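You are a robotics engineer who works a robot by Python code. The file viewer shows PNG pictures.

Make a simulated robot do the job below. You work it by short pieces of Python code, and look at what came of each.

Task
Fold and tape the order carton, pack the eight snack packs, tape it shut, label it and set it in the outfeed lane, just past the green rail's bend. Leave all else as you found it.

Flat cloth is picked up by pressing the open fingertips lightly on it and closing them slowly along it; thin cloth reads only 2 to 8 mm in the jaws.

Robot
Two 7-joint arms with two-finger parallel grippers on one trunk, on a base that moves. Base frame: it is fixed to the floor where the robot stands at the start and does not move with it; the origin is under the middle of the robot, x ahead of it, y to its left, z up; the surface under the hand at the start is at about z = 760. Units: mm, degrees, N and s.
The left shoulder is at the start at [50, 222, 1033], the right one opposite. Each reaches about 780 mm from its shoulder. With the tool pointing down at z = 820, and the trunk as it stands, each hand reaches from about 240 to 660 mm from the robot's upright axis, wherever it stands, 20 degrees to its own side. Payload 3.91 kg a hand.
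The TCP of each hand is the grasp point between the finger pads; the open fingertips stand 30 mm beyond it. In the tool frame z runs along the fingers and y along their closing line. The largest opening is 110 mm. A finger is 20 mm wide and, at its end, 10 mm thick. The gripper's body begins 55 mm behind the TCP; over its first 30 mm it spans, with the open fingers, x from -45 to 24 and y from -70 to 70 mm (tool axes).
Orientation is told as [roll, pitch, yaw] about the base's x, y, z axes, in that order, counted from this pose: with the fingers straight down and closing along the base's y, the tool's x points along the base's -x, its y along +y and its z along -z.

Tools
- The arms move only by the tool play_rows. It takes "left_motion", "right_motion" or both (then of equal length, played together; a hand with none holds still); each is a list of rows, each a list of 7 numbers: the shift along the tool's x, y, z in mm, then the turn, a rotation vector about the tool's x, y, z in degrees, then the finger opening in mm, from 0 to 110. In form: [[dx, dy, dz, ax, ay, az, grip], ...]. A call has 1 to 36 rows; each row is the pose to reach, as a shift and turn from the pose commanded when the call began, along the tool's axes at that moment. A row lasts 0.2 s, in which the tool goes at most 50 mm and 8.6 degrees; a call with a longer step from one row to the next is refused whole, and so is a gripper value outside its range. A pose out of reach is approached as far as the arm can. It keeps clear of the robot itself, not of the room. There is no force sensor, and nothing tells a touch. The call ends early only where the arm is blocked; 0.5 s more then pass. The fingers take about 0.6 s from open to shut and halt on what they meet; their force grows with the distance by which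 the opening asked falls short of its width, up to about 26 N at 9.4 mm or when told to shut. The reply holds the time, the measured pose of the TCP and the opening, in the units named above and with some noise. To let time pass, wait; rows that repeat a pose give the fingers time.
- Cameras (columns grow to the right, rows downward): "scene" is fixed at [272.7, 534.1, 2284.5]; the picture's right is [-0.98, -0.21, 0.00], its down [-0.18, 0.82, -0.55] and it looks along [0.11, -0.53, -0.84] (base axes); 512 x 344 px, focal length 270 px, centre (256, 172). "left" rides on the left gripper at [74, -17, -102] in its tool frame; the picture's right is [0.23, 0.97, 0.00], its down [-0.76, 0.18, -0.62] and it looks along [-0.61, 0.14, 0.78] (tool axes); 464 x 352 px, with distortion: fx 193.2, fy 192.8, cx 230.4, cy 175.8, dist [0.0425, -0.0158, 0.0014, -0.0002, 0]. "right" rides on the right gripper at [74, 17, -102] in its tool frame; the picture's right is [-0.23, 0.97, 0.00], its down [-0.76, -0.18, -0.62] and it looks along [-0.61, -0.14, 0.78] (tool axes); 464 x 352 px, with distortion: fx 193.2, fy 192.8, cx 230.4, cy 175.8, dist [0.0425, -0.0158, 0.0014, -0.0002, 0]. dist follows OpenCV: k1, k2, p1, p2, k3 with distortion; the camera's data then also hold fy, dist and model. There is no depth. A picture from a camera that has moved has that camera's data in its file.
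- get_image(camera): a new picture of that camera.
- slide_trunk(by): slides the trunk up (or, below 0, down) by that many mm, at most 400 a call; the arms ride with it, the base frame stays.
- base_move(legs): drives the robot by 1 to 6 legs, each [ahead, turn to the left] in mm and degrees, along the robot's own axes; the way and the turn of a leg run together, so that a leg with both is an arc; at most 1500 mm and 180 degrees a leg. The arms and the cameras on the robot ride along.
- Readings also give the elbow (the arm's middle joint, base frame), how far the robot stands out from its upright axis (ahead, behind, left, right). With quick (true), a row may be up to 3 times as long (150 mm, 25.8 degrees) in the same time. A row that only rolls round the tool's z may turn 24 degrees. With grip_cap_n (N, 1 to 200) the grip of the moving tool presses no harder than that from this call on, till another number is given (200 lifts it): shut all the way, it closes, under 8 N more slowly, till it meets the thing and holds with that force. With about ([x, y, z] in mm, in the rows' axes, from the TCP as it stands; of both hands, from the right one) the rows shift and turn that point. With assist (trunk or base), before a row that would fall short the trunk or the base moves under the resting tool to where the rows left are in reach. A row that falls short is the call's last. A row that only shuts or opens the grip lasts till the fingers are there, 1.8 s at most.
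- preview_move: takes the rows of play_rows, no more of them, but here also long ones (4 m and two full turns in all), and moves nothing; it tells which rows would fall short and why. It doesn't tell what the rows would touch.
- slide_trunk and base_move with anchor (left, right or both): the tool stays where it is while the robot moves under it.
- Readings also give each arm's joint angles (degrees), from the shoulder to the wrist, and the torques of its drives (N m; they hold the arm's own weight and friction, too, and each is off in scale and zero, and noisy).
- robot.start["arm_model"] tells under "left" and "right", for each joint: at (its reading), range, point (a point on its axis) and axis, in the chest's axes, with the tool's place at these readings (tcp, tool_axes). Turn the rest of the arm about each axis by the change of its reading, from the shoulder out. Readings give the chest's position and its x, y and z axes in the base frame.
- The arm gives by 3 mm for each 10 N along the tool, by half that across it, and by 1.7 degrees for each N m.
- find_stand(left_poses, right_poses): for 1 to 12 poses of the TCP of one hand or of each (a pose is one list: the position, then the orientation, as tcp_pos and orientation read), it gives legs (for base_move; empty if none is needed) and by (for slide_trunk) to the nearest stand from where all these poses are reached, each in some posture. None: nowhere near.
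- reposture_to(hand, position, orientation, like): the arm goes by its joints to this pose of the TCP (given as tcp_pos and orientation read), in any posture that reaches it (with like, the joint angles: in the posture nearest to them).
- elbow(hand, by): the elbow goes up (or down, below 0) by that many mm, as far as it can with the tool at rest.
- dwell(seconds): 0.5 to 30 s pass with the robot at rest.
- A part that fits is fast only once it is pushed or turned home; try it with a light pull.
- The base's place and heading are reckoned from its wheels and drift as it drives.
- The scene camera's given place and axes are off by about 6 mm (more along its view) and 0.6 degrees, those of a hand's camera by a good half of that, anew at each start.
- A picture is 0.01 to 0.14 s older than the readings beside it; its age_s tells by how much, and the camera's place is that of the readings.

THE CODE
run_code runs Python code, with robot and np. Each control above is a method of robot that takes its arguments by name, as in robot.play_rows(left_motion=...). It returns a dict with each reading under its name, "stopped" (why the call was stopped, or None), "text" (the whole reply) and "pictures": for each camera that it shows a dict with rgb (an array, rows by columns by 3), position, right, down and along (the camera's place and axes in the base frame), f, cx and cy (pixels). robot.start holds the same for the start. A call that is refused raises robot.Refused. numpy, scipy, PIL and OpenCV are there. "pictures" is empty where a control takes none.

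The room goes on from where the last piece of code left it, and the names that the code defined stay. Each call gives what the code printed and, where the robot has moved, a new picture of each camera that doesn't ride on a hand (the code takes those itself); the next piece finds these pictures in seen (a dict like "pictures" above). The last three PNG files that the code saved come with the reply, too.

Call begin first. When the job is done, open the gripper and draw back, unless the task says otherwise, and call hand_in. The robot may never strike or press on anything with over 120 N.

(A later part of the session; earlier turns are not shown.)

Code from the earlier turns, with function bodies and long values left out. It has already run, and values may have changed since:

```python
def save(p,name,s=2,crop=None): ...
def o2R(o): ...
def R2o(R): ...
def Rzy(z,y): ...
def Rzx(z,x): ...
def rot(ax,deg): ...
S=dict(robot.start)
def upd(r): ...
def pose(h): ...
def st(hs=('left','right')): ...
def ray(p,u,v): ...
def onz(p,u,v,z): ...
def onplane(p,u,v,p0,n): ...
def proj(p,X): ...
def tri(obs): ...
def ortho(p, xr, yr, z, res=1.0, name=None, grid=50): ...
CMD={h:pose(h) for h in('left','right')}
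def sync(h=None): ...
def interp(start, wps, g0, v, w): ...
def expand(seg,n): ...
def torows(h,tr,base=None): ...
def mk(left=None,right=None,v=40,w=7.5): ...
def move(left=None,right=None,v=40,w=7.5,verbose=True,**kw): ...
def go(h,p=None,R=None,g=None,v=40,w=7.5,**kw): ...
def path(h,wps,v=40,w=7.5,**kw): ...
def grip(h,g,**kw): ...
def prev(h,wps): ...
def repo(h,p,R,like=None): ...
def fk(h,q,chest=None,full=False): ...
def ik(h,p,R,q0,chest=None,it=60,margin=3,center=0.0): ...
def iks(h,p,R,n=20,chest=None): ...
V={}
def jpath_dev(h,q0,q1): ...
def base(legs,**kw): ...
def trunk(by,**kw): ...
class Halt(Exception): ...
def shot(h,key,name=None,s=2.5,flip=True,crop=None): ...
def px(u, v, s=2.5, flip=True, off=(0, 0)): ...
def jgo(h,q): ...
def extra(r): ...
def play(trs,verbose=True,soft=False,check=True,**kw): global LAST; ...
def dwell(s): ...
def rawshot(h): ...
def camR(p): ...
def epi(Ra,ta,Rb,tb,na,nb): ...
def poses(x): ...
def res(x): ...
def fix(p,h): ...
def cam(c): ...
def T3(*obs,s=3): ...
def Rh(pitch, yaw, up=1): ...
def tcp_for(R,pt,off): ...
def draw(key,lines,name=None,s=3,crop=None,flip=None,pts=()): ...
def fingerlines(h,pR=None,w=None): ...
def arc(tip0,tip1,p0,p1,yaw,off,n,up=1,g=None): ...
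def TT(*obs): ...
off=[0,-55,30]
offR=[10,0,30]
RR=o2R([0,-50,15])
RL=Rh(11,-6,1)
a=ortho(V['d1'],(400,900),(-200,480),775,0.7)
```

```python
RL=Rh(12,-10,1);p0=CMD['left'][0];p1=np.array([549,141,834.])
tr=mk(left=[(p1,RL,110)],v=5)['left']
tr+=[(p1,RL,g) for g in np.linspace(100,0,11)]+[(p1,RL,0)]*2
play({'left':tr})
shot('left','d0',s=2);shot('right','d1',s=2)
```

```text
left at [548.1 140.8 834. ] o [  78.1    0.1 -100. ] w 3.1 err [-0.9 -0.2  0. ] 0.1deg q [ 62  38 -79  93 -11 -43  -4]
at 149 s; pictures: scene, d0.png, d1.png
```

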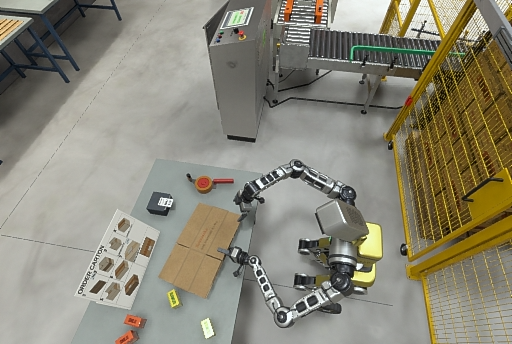

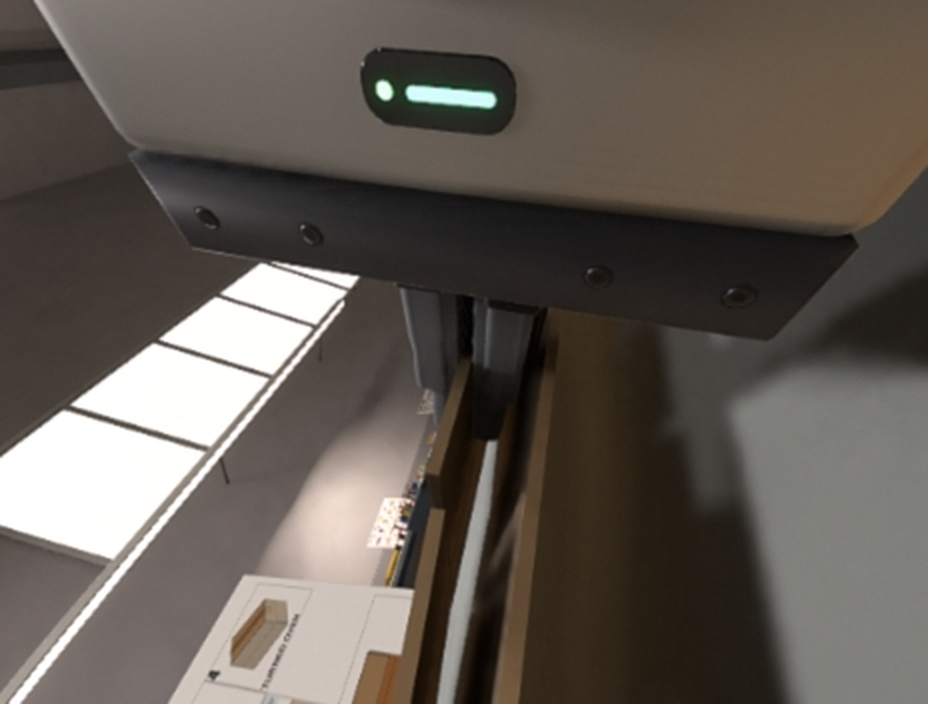

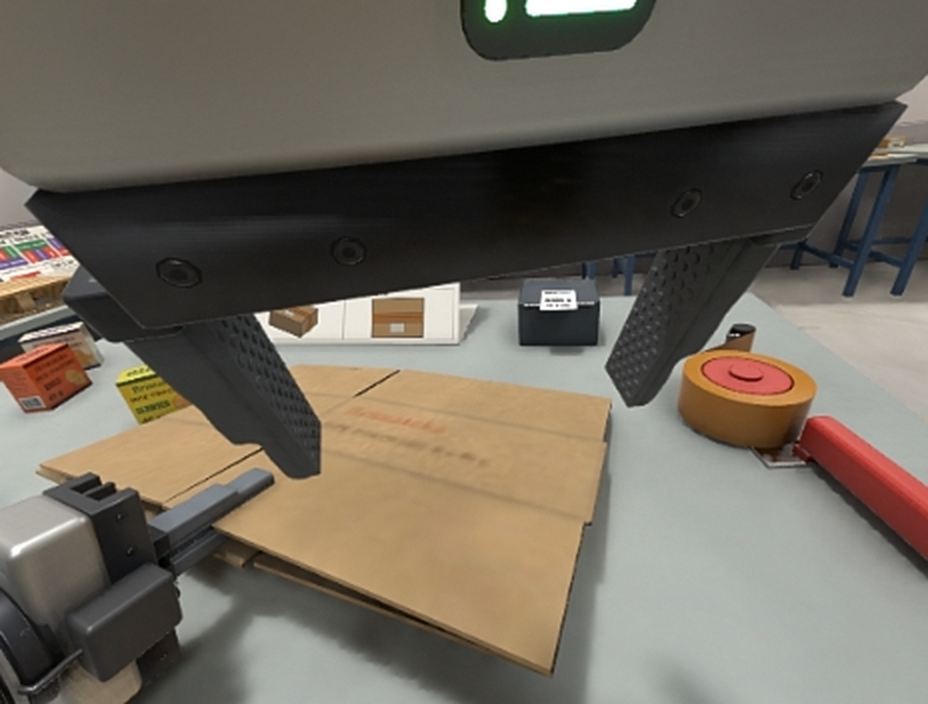

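```python
offC=[0,0,80]
print(pose('left')[0]+pose('left')[1]@offC)
RL=Rh(12,0,1)
go('left',tcp_for(RL,[560,125,818],offC),RL,v=15,w=3)
path('left',arc([560,125,818],[560,125,818],12,40,0,offC,8),w=4)
go('right',[420,-60,900],o2R([0,-45,30]))
shot('left','d0',s=2);shot('right','d1',s=2.5)
```

```text
[625.2 127.2 817.5]
left at [480.1 124.  834.2] o [ 78.    0.1 -90.1] w 3.1 err [-1.6 -1.  -0.4] 0.1deg q [ 57  37 -79 108 -15 -69  -3]
left at [497.3 124.6 869.9] o [ 50.4   0.2 -89.9] w 3.1 err [-1.4 -0.4  0.5] 0.5deg q [ 72  34 -73 101  31 -77 -25]
right at [419.6 -61.1 899.1] o [ -0.1 -44.9  30.1] w 110.0 err [-0.4 -1.1 -0.9] 0.1deg q [ 90  40 -88 112  58 -61  51]
at 154 s; pictures: scene, d0.png, d1.png
```

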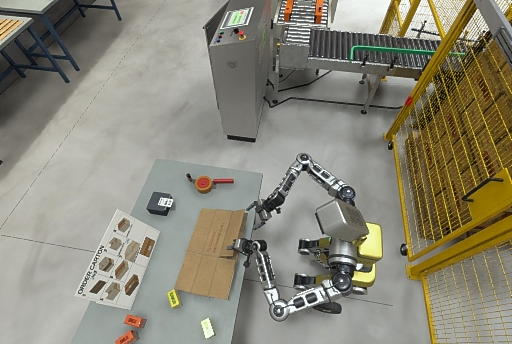

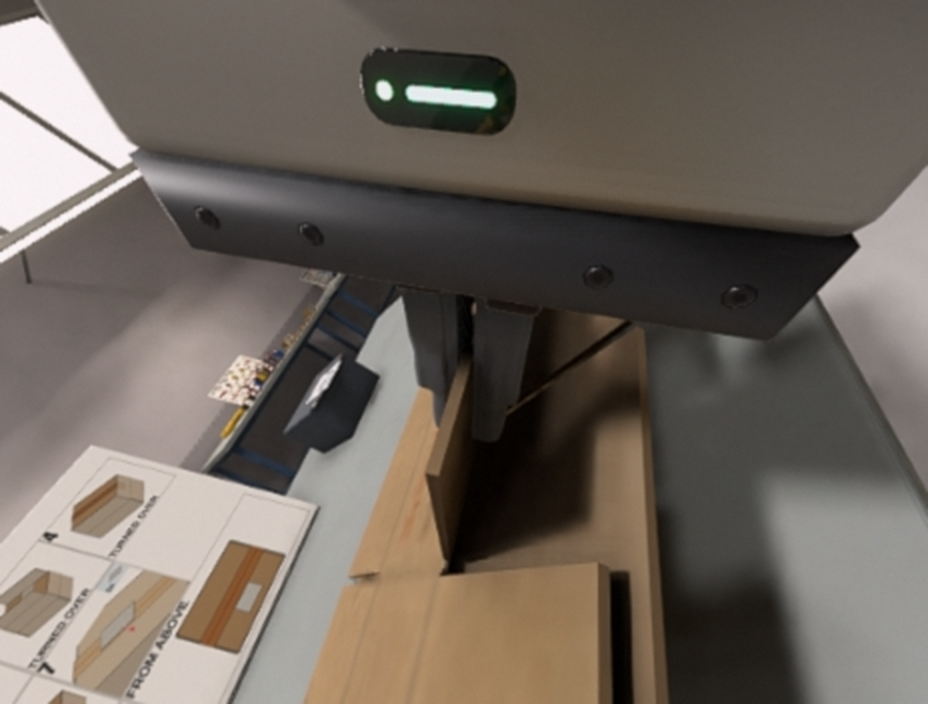

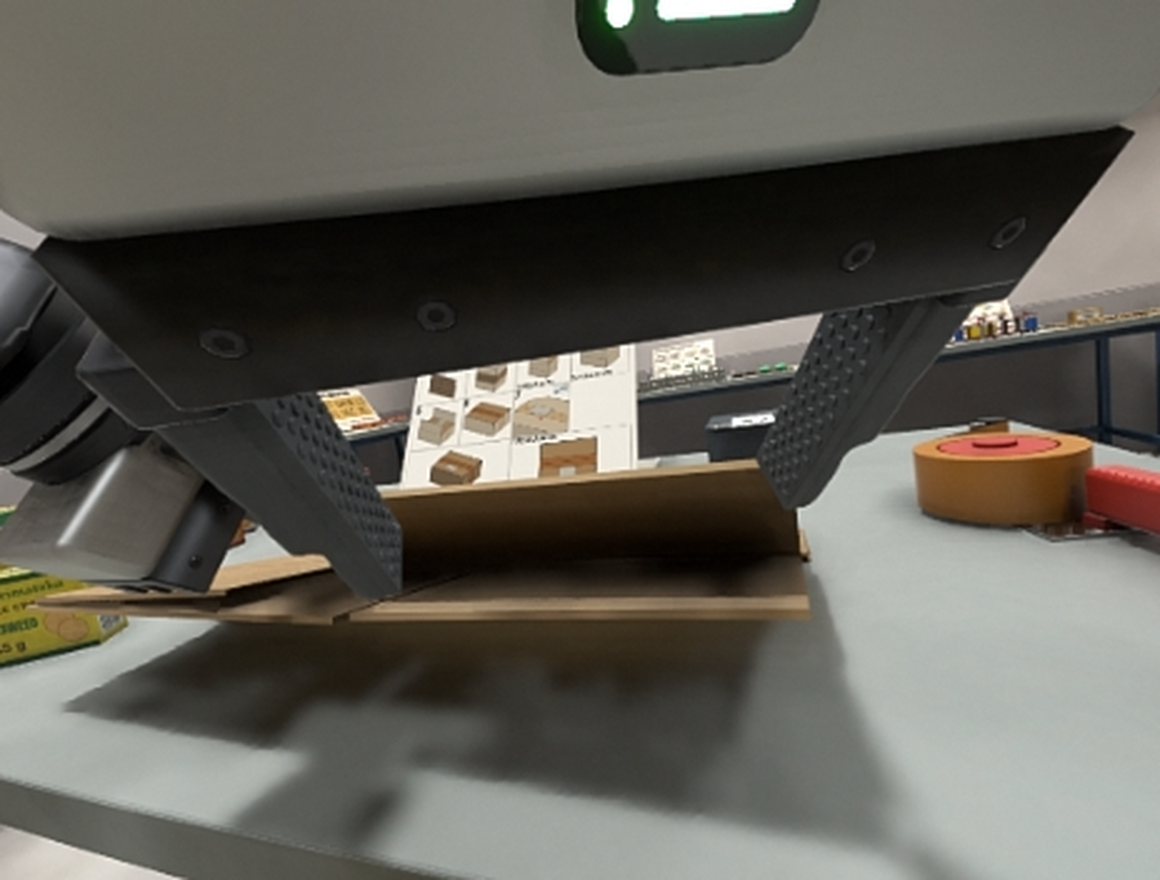

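```python
RR=Rh(12,0,-1)
path('right',[([370,-80,890],o2R([0,-50,15]),40),([370,-30,860],RR,40),([385,0,848],RR,40)])
shot('right','d2',s=2.5)
```

```text
right at [384.8   1.4 846.7] o [-77.8   0.3  89.8] w 39.9 err [-0.2  1.4 -1.3] 0.4deg q [  97    5 -124  114   14  -98   37]
at 158 s; pictures: scene, d2.png
```

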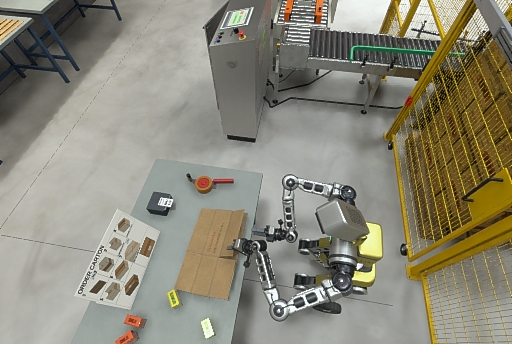

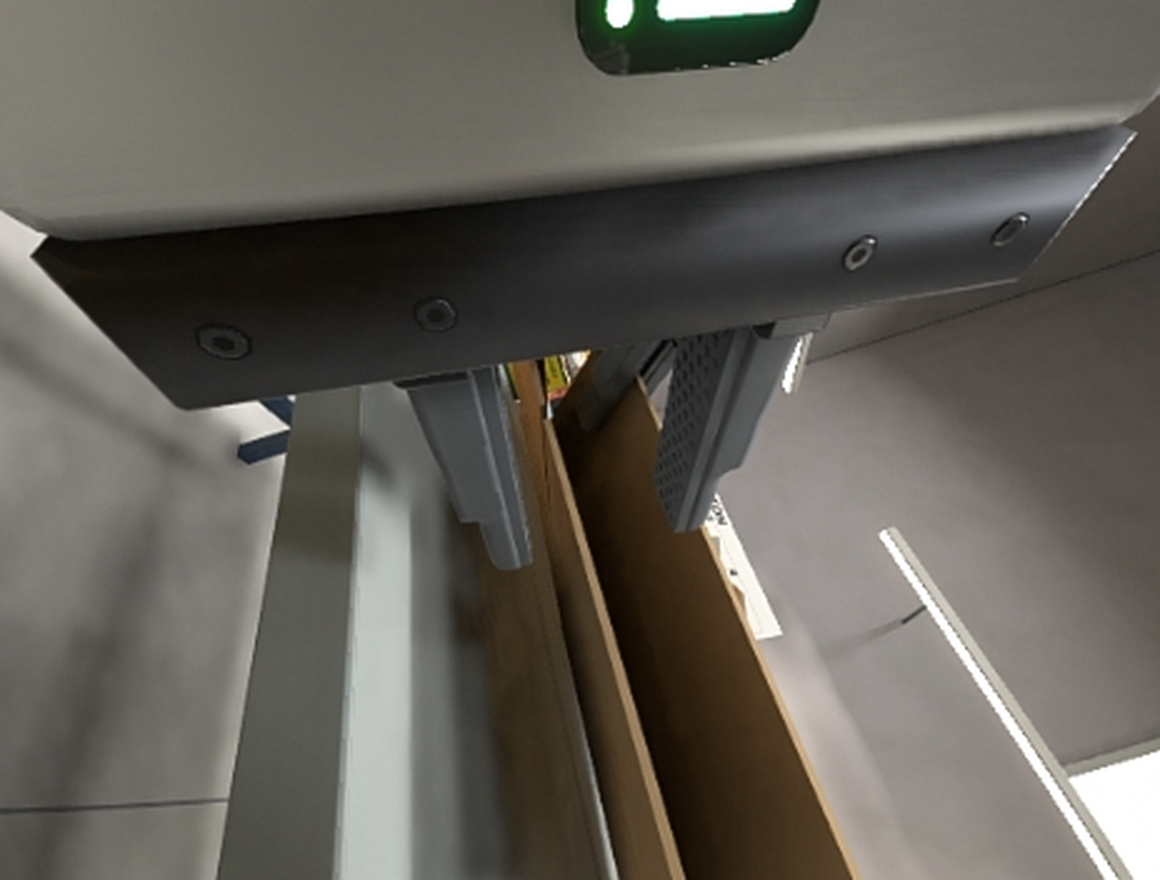

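```python
def plane_of(k,pts,s=2.5,off=(0,0)):
    p=V[k];r=[ray(p,*px(u,v,s,'dist' in p,off)) for u,v in pts];n=np.cross(r[0][1],r[1][1]);return r[0][0],n/np.linalg.norm(n)
def line2(k1,pts1,k2,pts2,s1=2.5,s2=2.5):
    o,n=plane_of(k2,pts2,s2);out=[onplane(V[k1],*px(u,v,s1,'dist' in V[k1]),o,n) for u,v in pts1];print(out);return out
line2('d2',[(550,420),(672,878)],'d1',[(345,613),(808,612)])
line2('d1',[(345,613),(808,612)],'d2',[(550,420),(672,878)])
line2('d1',[(390,492),(755,463)],'d2',[(640,378),(853,878)])
```

```text
[array([468.6,  89.2, 828.4]), array([473.4, -84.3, 830.8])]
[array([468.4,  97.6, 828.3]), array([ 473.9, -103. ,  831. ])]
[array([486.4,  73.5, 880.7]), array([486.7, -92. , 879.9])]
at 158 s; pictures: none, as the robot has not moved
```

```python
RR=Rh(11,0,-1)
path('right',[([420,5,840],RR,26),([488,5,827],RR,26)],v=15)
grip('right',0)
shot('right','d2',s=2);st()
```

```text
right at [488.5   3.9 826.1] o [-78.9   0.2  89.8] w 25.5 err [ 0.5 -1.1 -0.9] 0.3deg q [  94    4 -126   90   10  -78   35]
right width 3.2
left [497.4, 124.0, 872.1] [50.5, 0.2, -89.9] w 3.1 q [72.2, 33.7, -72.8, 100.6, 31.3, -76.7, -24.6]
right [488.6, 4.1, 825.9] [-78.2, 0.9, 90.0] w 3.2 q [94.3, 3.7, -126.4, 90.5, 10.9, -78.0, 33.8]
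at 161 s; pictures: scene, d2.png
```

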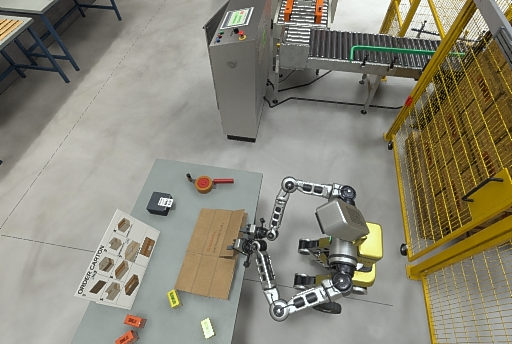

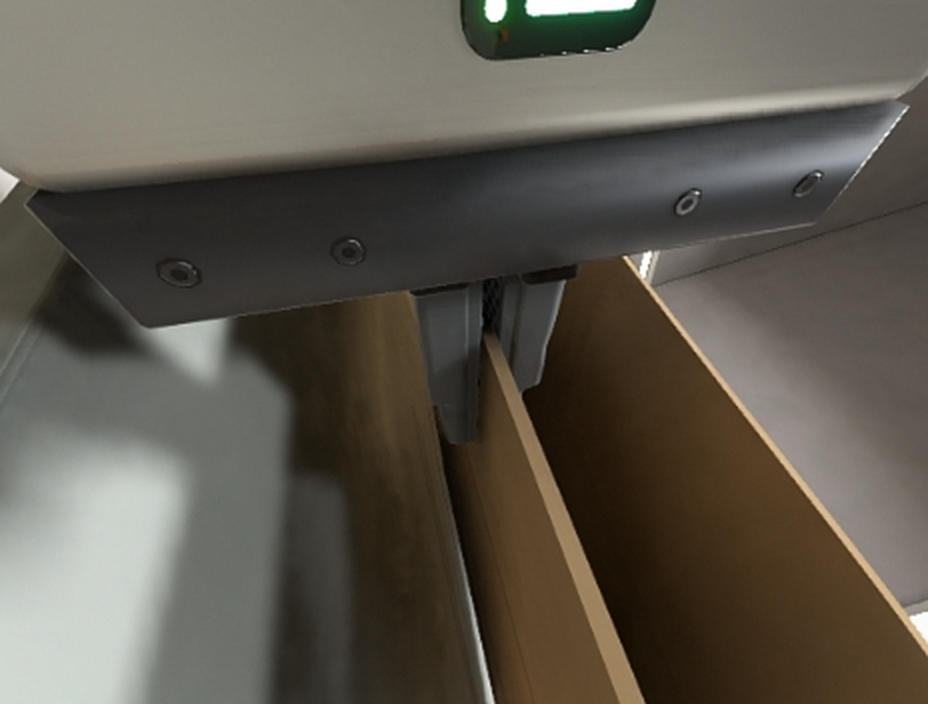

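```python
def H(R,p): T=np.eye(4);T[:3,:3]=R;T[:3,3]=p;return T
def Hrot(pt,ax,deg): R=rot(ax,deg);pt=np.array(pt,float);return H(R,pt-R@pt)
def Fc(O,beta,psi=0): return H(rot([0,0,1],psi)@rot([0,1,0],beta),np.array(O,float))
F0=Fc([562,-106,816],12)
TL0=np.linalg.inv(F0)@H(CMD['left'][1],CMD['left'][0]);TR0=np.linalg.inv(F0)@H(CMD['right'][1],CMD['right'][0])
def hands(O,beta,psi,phi,bA,bD=0):
    F=Fc(O,beta,psi)
    L=F@Hrot([0,0,2],[0,1,0],bA-28)@TL0
    Rr=F@Hrot([0,0,0],[1,0,0],-phi)@Hrot([2,0,-4],[0,1,0],bD)@TR0
    return (L[:3,3],L[:3,:3],0),(Rr[:3,3],Rr[:3,:3],0)
CS=np.array([562,-106,816,12,0,0,28,0.])
def cmove(new,n,**kw):
    global CS
    new=np.array(new,float);L=[];Rr=[]
    for t in np.arange(1,n+1)/n:
        c=CS+(new-CS)*t;l,r=hands(c[:3],*c[3:]);L.append(l);Rr.append(r)
    play({'left':L,'right':Rr},**kw);CS=new
ch=(np.array([100,0,1233.]),np.eye(3))
for phi in(0,45,90,120):
    l,r=hands([650,-106,970],90,0,phi,0)
    print(phi,[(round(o[0]),o[1].round()) for o in iks('left',l[0],l[1],8,ch)[:2]],[(round(o[0]),o[1].round()) for o in iks('right',r[0],r[1],8,ch)[:3]])
cmove([530,-106,900,35,0,3,20,0],12)
```

```text
0 [(24, array([ 90.,  22., -89.,  67., -90.,  91., 135.])), (15, array([  82.,   21.,  -73.,   67.,   77., -100.,  -46.]))] [(24, array([ 91.,   1., -92.,  53., -89.,  89., 142.])), (24, array([  96.,    1., -102.,   53.,  101.,  -84.,  -39.])), (7, array([  72.,   -5.,  -50.,   53.,   48., -108.,  -45.]))]
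45 [(24, array([ 90.,  22., -89.,  67., -90.,  91., 135.])), (15, array([  82.,   21.,  -73.,   67.,   77., -100.,  -46.]))] [(32, array([ 108.,   14., -115.,   86.,  -70.,   71.,  110.])), (30, array([ 110.,   13., -117.,   86.,  112.,  -69.,  -71.])), (10, array([  74.,   14.,  -68.,   86.,   72., -105.,  -69.]))]
90 [(24, array([ 90.,  22., -89.,  67., -90.,  91., 135.])), (15, array([  82.,   21.,  -73.,   67.,   77., -100.,  -46.]))] [(20, array([ 119.,   25., -127.,  101.,  114.,  -63., -119.])), (16, array([ 121.,   23., -131.,  101.,  -63.,   60.,   60.])), (5, array([  67.,   28.,  -60.,  101.,   73., -110., -116.]))]
120 [(24, array([ 90.,  22., -89.,  67., -90.,  91., 135.])), (15, array([  82.,   21.,  -73.,   67.,   77., -100.,  -46.]))] [(16, array([ 116.,   34., -125.,   99.,  110.,  -68., -156.])), (8, array([ 125.,   27., -139.,   99.,  -58.,   58.,   19.])), (5, array([  66.,   35.,  -56.,   99.,   73., -110., -155.]))]
left at [481.8 124.1 967.2] o [ 34.5  -0.3 -89.9] w 3.1 err [-1.1 -0.9 -0.6] 0.6deg q [ 86  28 -64  91  57 -95 -36]
right at [463.6   3.4 934. ] o [-56.2   2.3  91.6] w 3.1 err [ 0.7 -1.2 -0.3] 0.3deg q [ 113   11 -112   98   51  -71    7]
at 164 s; pictures: scene
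```

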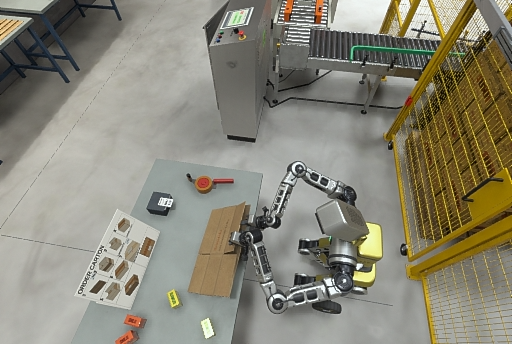

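```python
def ride(fn,*a,**k):
    # run a trunk/base move and carry the commanded poses along
    old={h:pose(h) for h in CMD};oc={h:CMD[h] for h in CMD};c0=np.array(S['chest axes']).T
    fn(*a,**k)
    dR=np.array(S['chest axes']).T@c0.T;yaw=np.degrees(np.arctan2(dR[1,0],dR[0,0]));dR=rot([0,0,1],yaw)
    t=np.mean([pose(h)[0]-dR@old[h][0] for h in CMD],0)
    for h in CMD: CMD[h]=(dR@oc[h][0]+t,dR@oc[h][1])
    return dR,t,yaw
def cride(fn,*a,**k):
    global CS
    dR,t,yaw=ride(fn,*a,**k);CS=CS.copy();CS[:3]=dR@CS[:3]+t;CS[4]+=yaw;print('CS',CS)
print(S['trunk travel left (down, up)'])
cride(trunk,190)
cmove([470,-106,1000,80,0,15,5,0],14)
cride(base,[[190,0]])
shot('left','d0',s=2)
```

```text
[-263.0, 220.0]
trunk [-90.7, 1.6, 1213.0] None [-453.0, 30.0]
CS [ 529.2 -105.  1089.    35.     0.     3.    20.     0. ]
left at [ 463.4  124.1 1083.3] o [  4.   -0.5 -89.9] w 3.1 err [ 0.1 -0.9  1.5] 1.1deg q [  83   20  -65   70   73 -106  -45]
right at [ 423.9   -1.8 1069. ] o [-11.    2.7 104.7] w 3.1 err [-0.4 -1.8  1.2] 0.4deg q [ 105   10 -103   77   96  -79  -39]
base [97.4, 0.4, -0.3] None [96.5, 0.7, 1209.0]
CS [ 656.8 -105.5  998.8   80.     0.1   15.     5.     0. ]
at 172 s; pictures: scene, d0.png
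```

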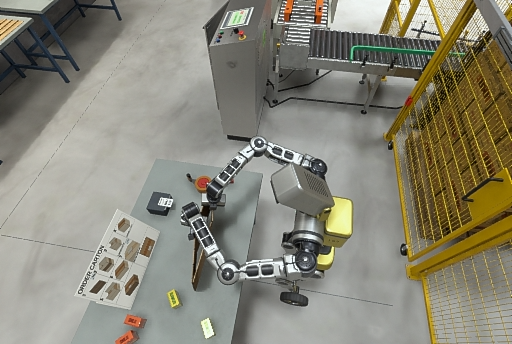

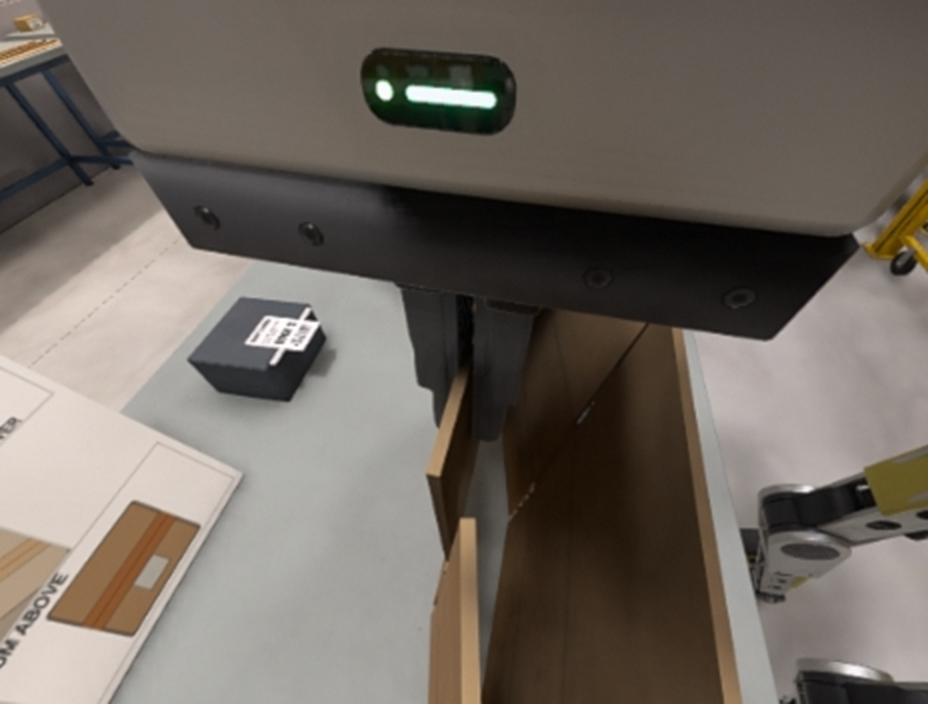

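```python
cmove([655,-106,990,90,0,45,0,0],10)
cmove([655,-106,985,90,0,87,0,0],10)
shot('left','d0',s=2);shot('right','d1',s=2)
```

```text
left at [ 654.3  124.1 1075. ] o [ -0.9  -0.8 -89.6] w 3.1 err [-1.2 -0.9  3.1] 1.3deg q [  85   18  -69   62   78 -105  -48]
right at [ 573.8  -32.4 1067.6] o [ -1.6   0.6 134.6] w 3.1 err [ 0.6 -1.6  2.9] 0.9deg q [ 103   16 -100   83  102  -85  -69]
left at [ 653.9  123.9 1068.8] o [ -0.7  -0.9 -89.5] w 3.2 err [-1.6 -1.1  1.9] 1.2deg q [  85   18  -69   63   78 -105  -48]
right at [ 543.7 -107.3 1061.8] o [ -1.2   0.8 176.5] w 3.1 err [-0.2 -2.5  2.1] 1.0deg q [ 102   32  -98   98  100  -86 -111]
at 178 s; pictures: scene, d0.png, d1.png
```

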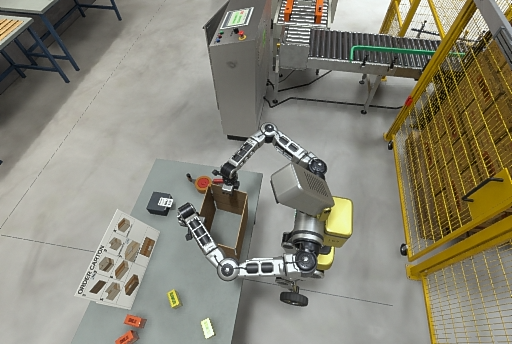

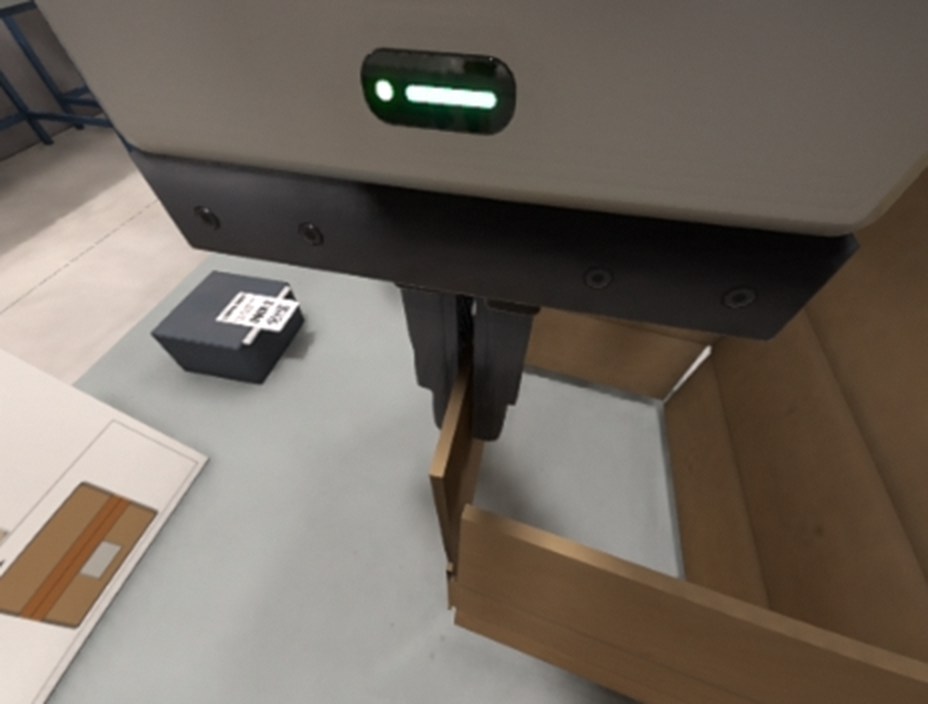

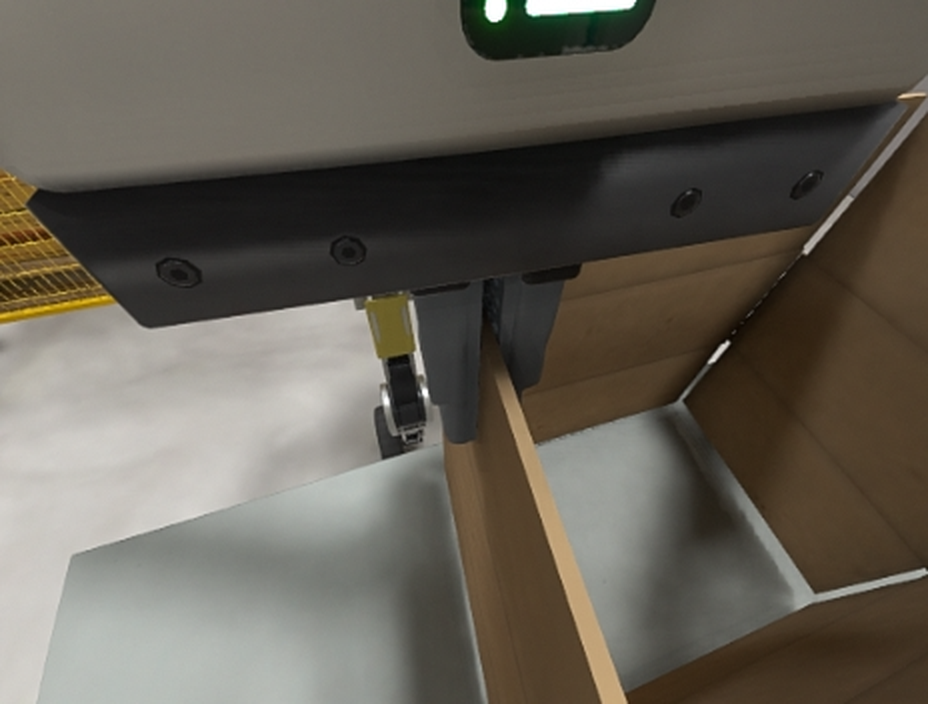

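```python
cmove([655,-106,985,90,0,107,0,0],6)
dwell(1.0)
cmove([655,-106,985,90,0,87,0,0],6)
play({'right':[(*CMD['right'],g) for g in (10,25,45,70,90,90)]})
shot('left','d0',s=2);shot('right','d1',s=2)
```

```text
left at [ 654.   123.8 1069. ] o [ -0.6  -0.9 -89.6] w 3.2 err [-1.5 -1.2  2.1] 1.2deg q [  85   18  -69   63   77 -104  -48]
right at [ 550.8 -145.3 1062. ] o [  -0.5    0.8 -163.3] w 3.1 err [ 0.6 -2.4  2.3] 1.0deg q [ 101   38  -97   99   99  -87 -136]
left at [ 654.2  123.5 1069.3] o [ -0.5  -0.8 -89.7] w 3.5 err [-1.3 -1.5  2.4] 1.0deg q [  85   18  -69   63   77 -105  -48]
right at [ 543.3 -107.1 1061.9] o [ -0.9   0.8 176.5] w 3.1 err [-0.6 -2.3  2.2] 0.9deg q [ 103   32  -98   98  100  -86 -111]
right at [ 544.  -107.2 1059.7] o [ -0.7   0.5 176.9] w 90.2 err [ 0.1 -2.4  0. ] 0.6deg q [ 103   32  -98   98  100  -86 -112]
at 185 s; pictures: scene, d0.png, d1.png
```

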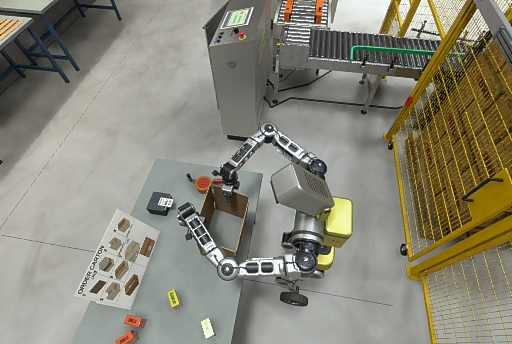

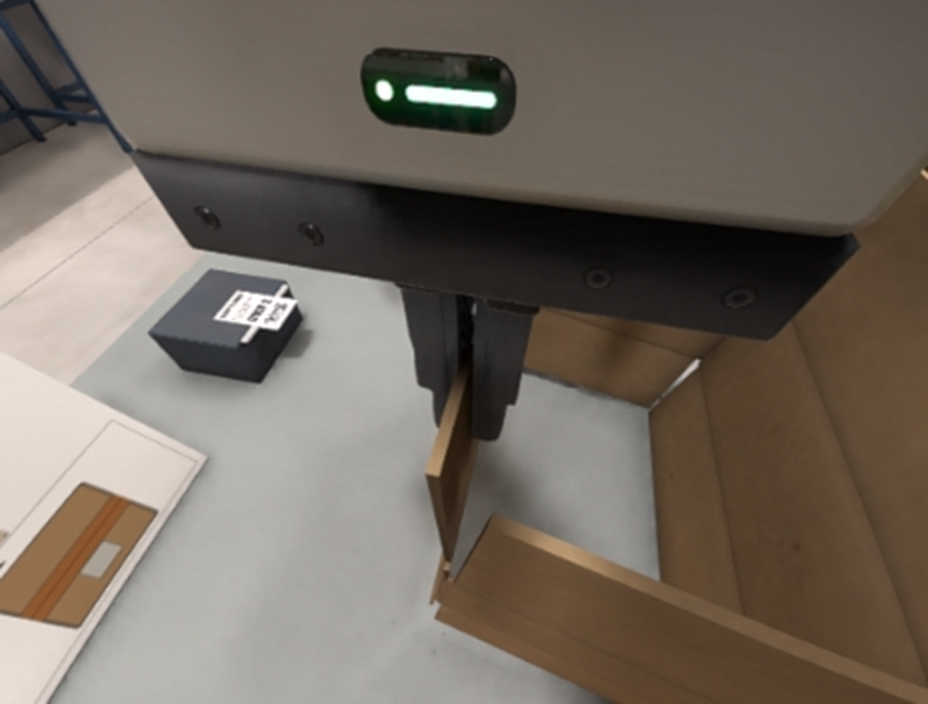

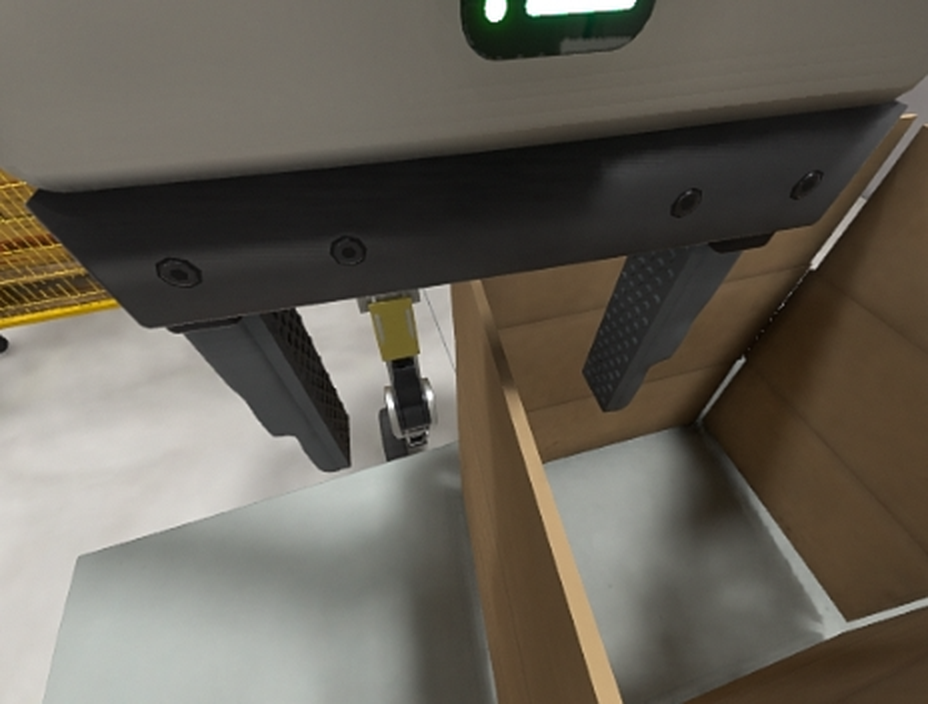

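```python
go('right',CMD['right'][0]+[0,0,70],v=25)
go('left',CMD['left'][0]+[0,0,-24],v=8)
shot('left','d0',s=2)
play({'left':[(*CMD['left'],g) for g in (10,25,45,60,60)]})
go('left',CMD['left'][0]+[0,0,80],v=25)
go('right',[480,-130,1190],o2R([0,0,90]),110)
go('left',[560,260,1190],o2R([0,0,-90]),110)
shot('left','e0',s=2.5);shot('right','e1',s=2.5)
```

```text
right at [ 542.1 -108.6 1131.8] o [ -0.7   0.5 176.9] w 90.2 err [-1.8 -3.8  2.1] 0.6deg q [ 109   31  -94   95  106  -93 -113]
left at [ 654.1  122.2 1050.8] o [ -0.5  -0.3 -90. ] w 3.0 err [-1.4 -2.8  7.9] 0.6deg q [  83   18  -70   63   76 -103  -48]
left at [ 653.8  123.5 1044.8] o [ -0.9  -0.6 -90. ] w 60.1 err [-1.7 -1.5  1.9] 1.1deg q [  82   18  -70   63   76 -103  -48]
left at [ 654.6  124.4 1125.2] o [ -0.9  -0.6 -90. ] w 60.1 err [-0.9 -0.6  2.3] 1.1deg q [  94   17  -74   58   85 -107  -49]
right at [ 477.6 -131.4 1191.8] o [-0.6  0.  89.8] w 110.2 err [-2.4 -1.4  1.8] 0.6deg q [ 126   38 -100  106  120  -94  -23]
left at [ 560.3  259.4 1192.5] o [ -0.8  -0.8 -90. ] w 110.1 err [ 0.3 -0.6  2.5] 1.1deg q [ 113   48  -90   87  106 -107  -48]
at 194 s; pictures: scene, d0.png, e0.png, e1.png
```

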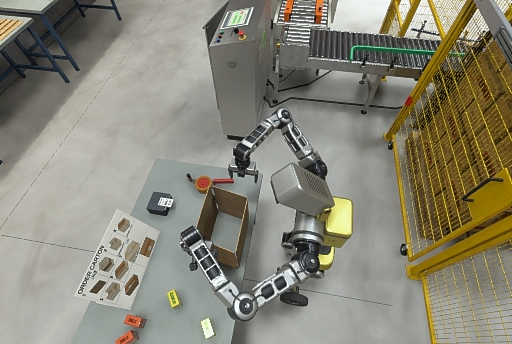

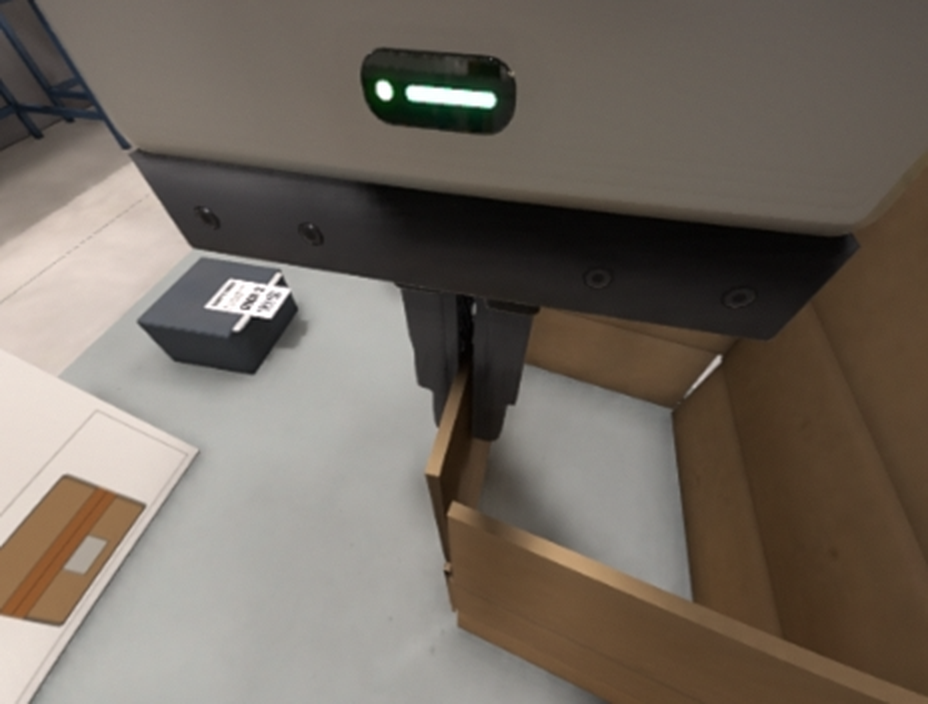

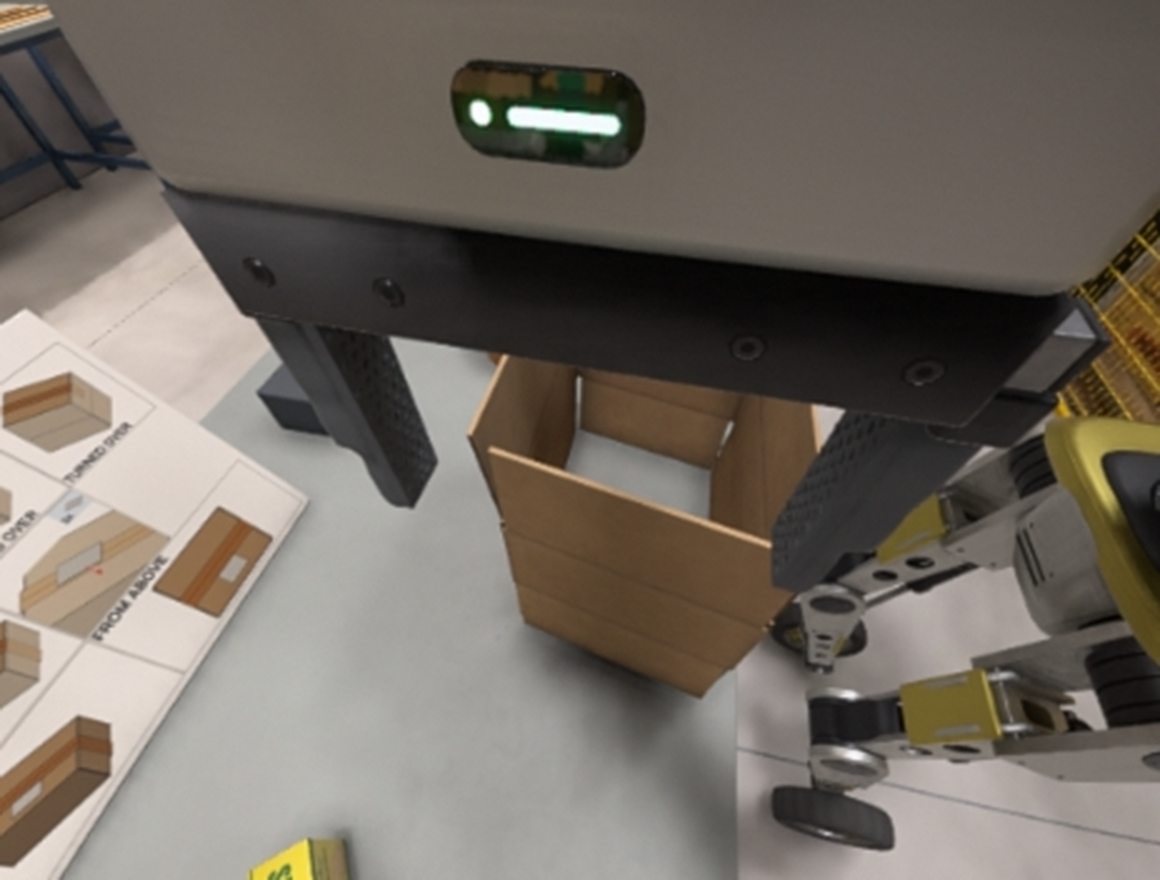

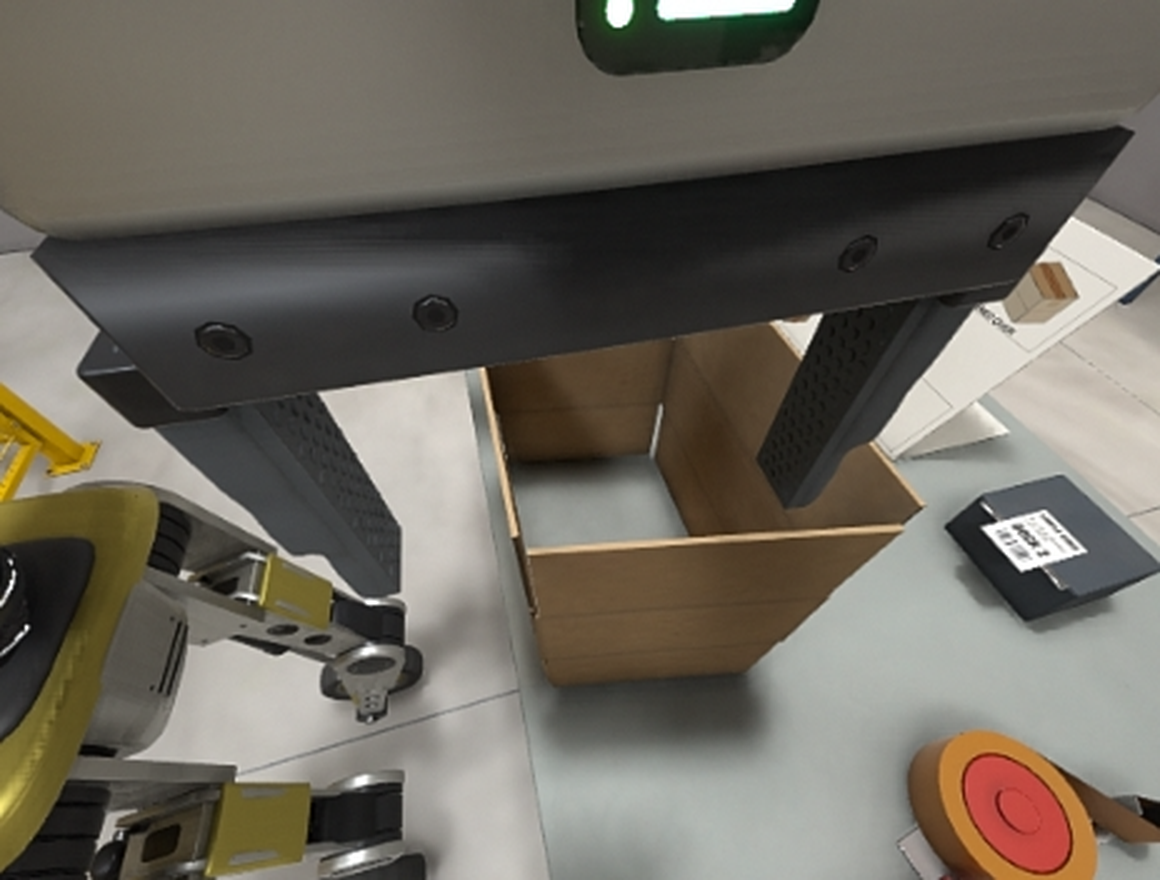

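```python
sync()
def Z(k,u,v,z,s=2.5,off=(0,0)): return onz(V[k],*px(u,v,s,'dist' in V[k],off),z)
print('foot',Z('e0',525,622,760),Z('e0',701,697,760),Z('e1',552,686,760),Z('e1',745,671,760),Z('e1',654,457,760),Z('e0',711,467,760),Z('e0',578,432,760))
for z in(1062,1066):print('top',Z('e0',490,450,z),Z('e0',770,543,z),Z('e0',470,433,z),Z('e1',528,550,z),Z('e1',903,527,z),Z('e1',923,505,z),Z('e1',514,535,z))
print('table edge',Z('e1',520,690,760),Z('e1',548,875,760),Z('e0',737,700,760),Z('e0',737,875,760))
def tubelines(c,yaw,L=280,W=195,zs=(760,862,964,1064),skew=0):
    R=rot([0,0,1],yaw);P=[np.array([c[0],c[1],0])+R@np.array([sx*W/2,sy*L/2+skew*sx*W/2,0]) for sx,sy in[(1,1),(1,-1),(-1,-1),(-1,1),(1,1)]]
    return [[p+[0,0,z] for p in P] for z in zs]+[[p+[0,0,zs[0]],p+[0,0,zs[-1]]] for p in P[:4]]
Ls=tubelines((556,35),0)
draw('e0',Ls,'e0.png',4,(160,120,360,300));draw('e1',Ls,'e1.png',4,(170,110,400,300));
```

```text
foot [641.1 170.5 760. ] [448.8 198.8 760. ] [457.  -85.2 760. ] [ 649.1 -114.8  760. ] [646.2 162.9 760. ] [456.7 -91.3 760. ] [ 649.4 -108.2  760. ]
top [ 640.7  168.7 1062. ] [ 473.6  192.2 1062. ] [ 657.6  158.9 1062. ] [ 456.8  -87.8 1062. ] [ 649.9 -117.8 1062. ] [ 668.7 -108.4 1062. ] [ 451.1  -77.8 1062. ]
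top [ 639.1  171.6 1066. ] [ 474.8  194.6 1066. ] [ 655.7  161.9 1066. ] [ 456.8  -89.8 1066. ] [ 646.5 -119.3 1066. ] [ 665.  -110.1 1066. ] [ 451.2  -80.  1066. ]
table edge [425.7 -81.5 760. ] [ 428.5 -218.7  760. ] [414.  192.9 760. ] [410.9 322.9 760. ]
at 194 s; pictures: e0.png, e1.png
```

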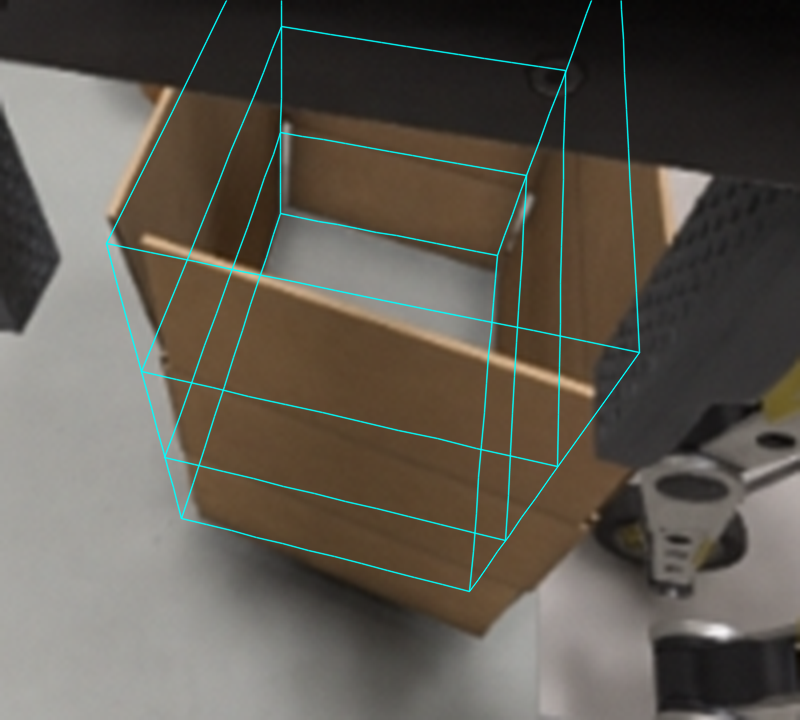

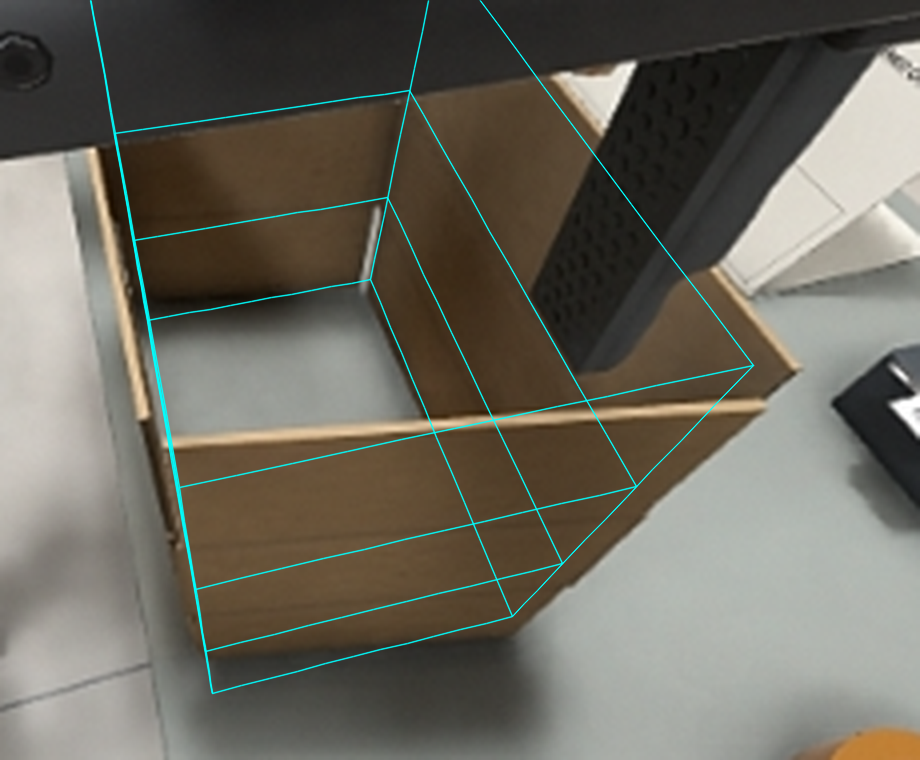

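```python
print('roller top');RO=T3(('g0',741,651),('g1',701,574),('g2',668,503),('g3',729,793))
print('blade tip top');BL=T3(('g0',708,681),('g1',666,606),('g3',664,857))
print('blade root top');BL2=T3(('g0',733,684),('g1',690,610),('g3',706,863))
print('knob');KN=T3(('g0',729,865),('g1',673,813),('g2',642,652))
im=np.hstack([ortho(V['g3'],(840,960),(-340,-240),RO[2],0.2,grid=20),ortho(V['g1'],(840,960),(-340,-240),RO[2],0.2,grid=20)]);save(im,'o.png',1)
im=np.hstack([ortho(V['g2'],(590,960),(-400,-200),RO[2],0.4,grid=20),ortho(V['g2'],(590,960),(-400,-200),800,0.4,grid=20)]);save(im,'o2.png',1)
```

```text
roller top
[ 891.3 -293.2  827.2] [0.4, 1.5, 1.1, 1.2]
blade tip top
[ 881.4 -273.   820.6] [0.8, 1.2, 1.0]
blade root top
[ 872.2 -283.2  824.4] [0.1, 1.0, 1.0]
knob
[ 781.8 -258.1  830.2] [0.2, 0.1, 0.2]
at 194 s; pictures: o.png, o2.png
```

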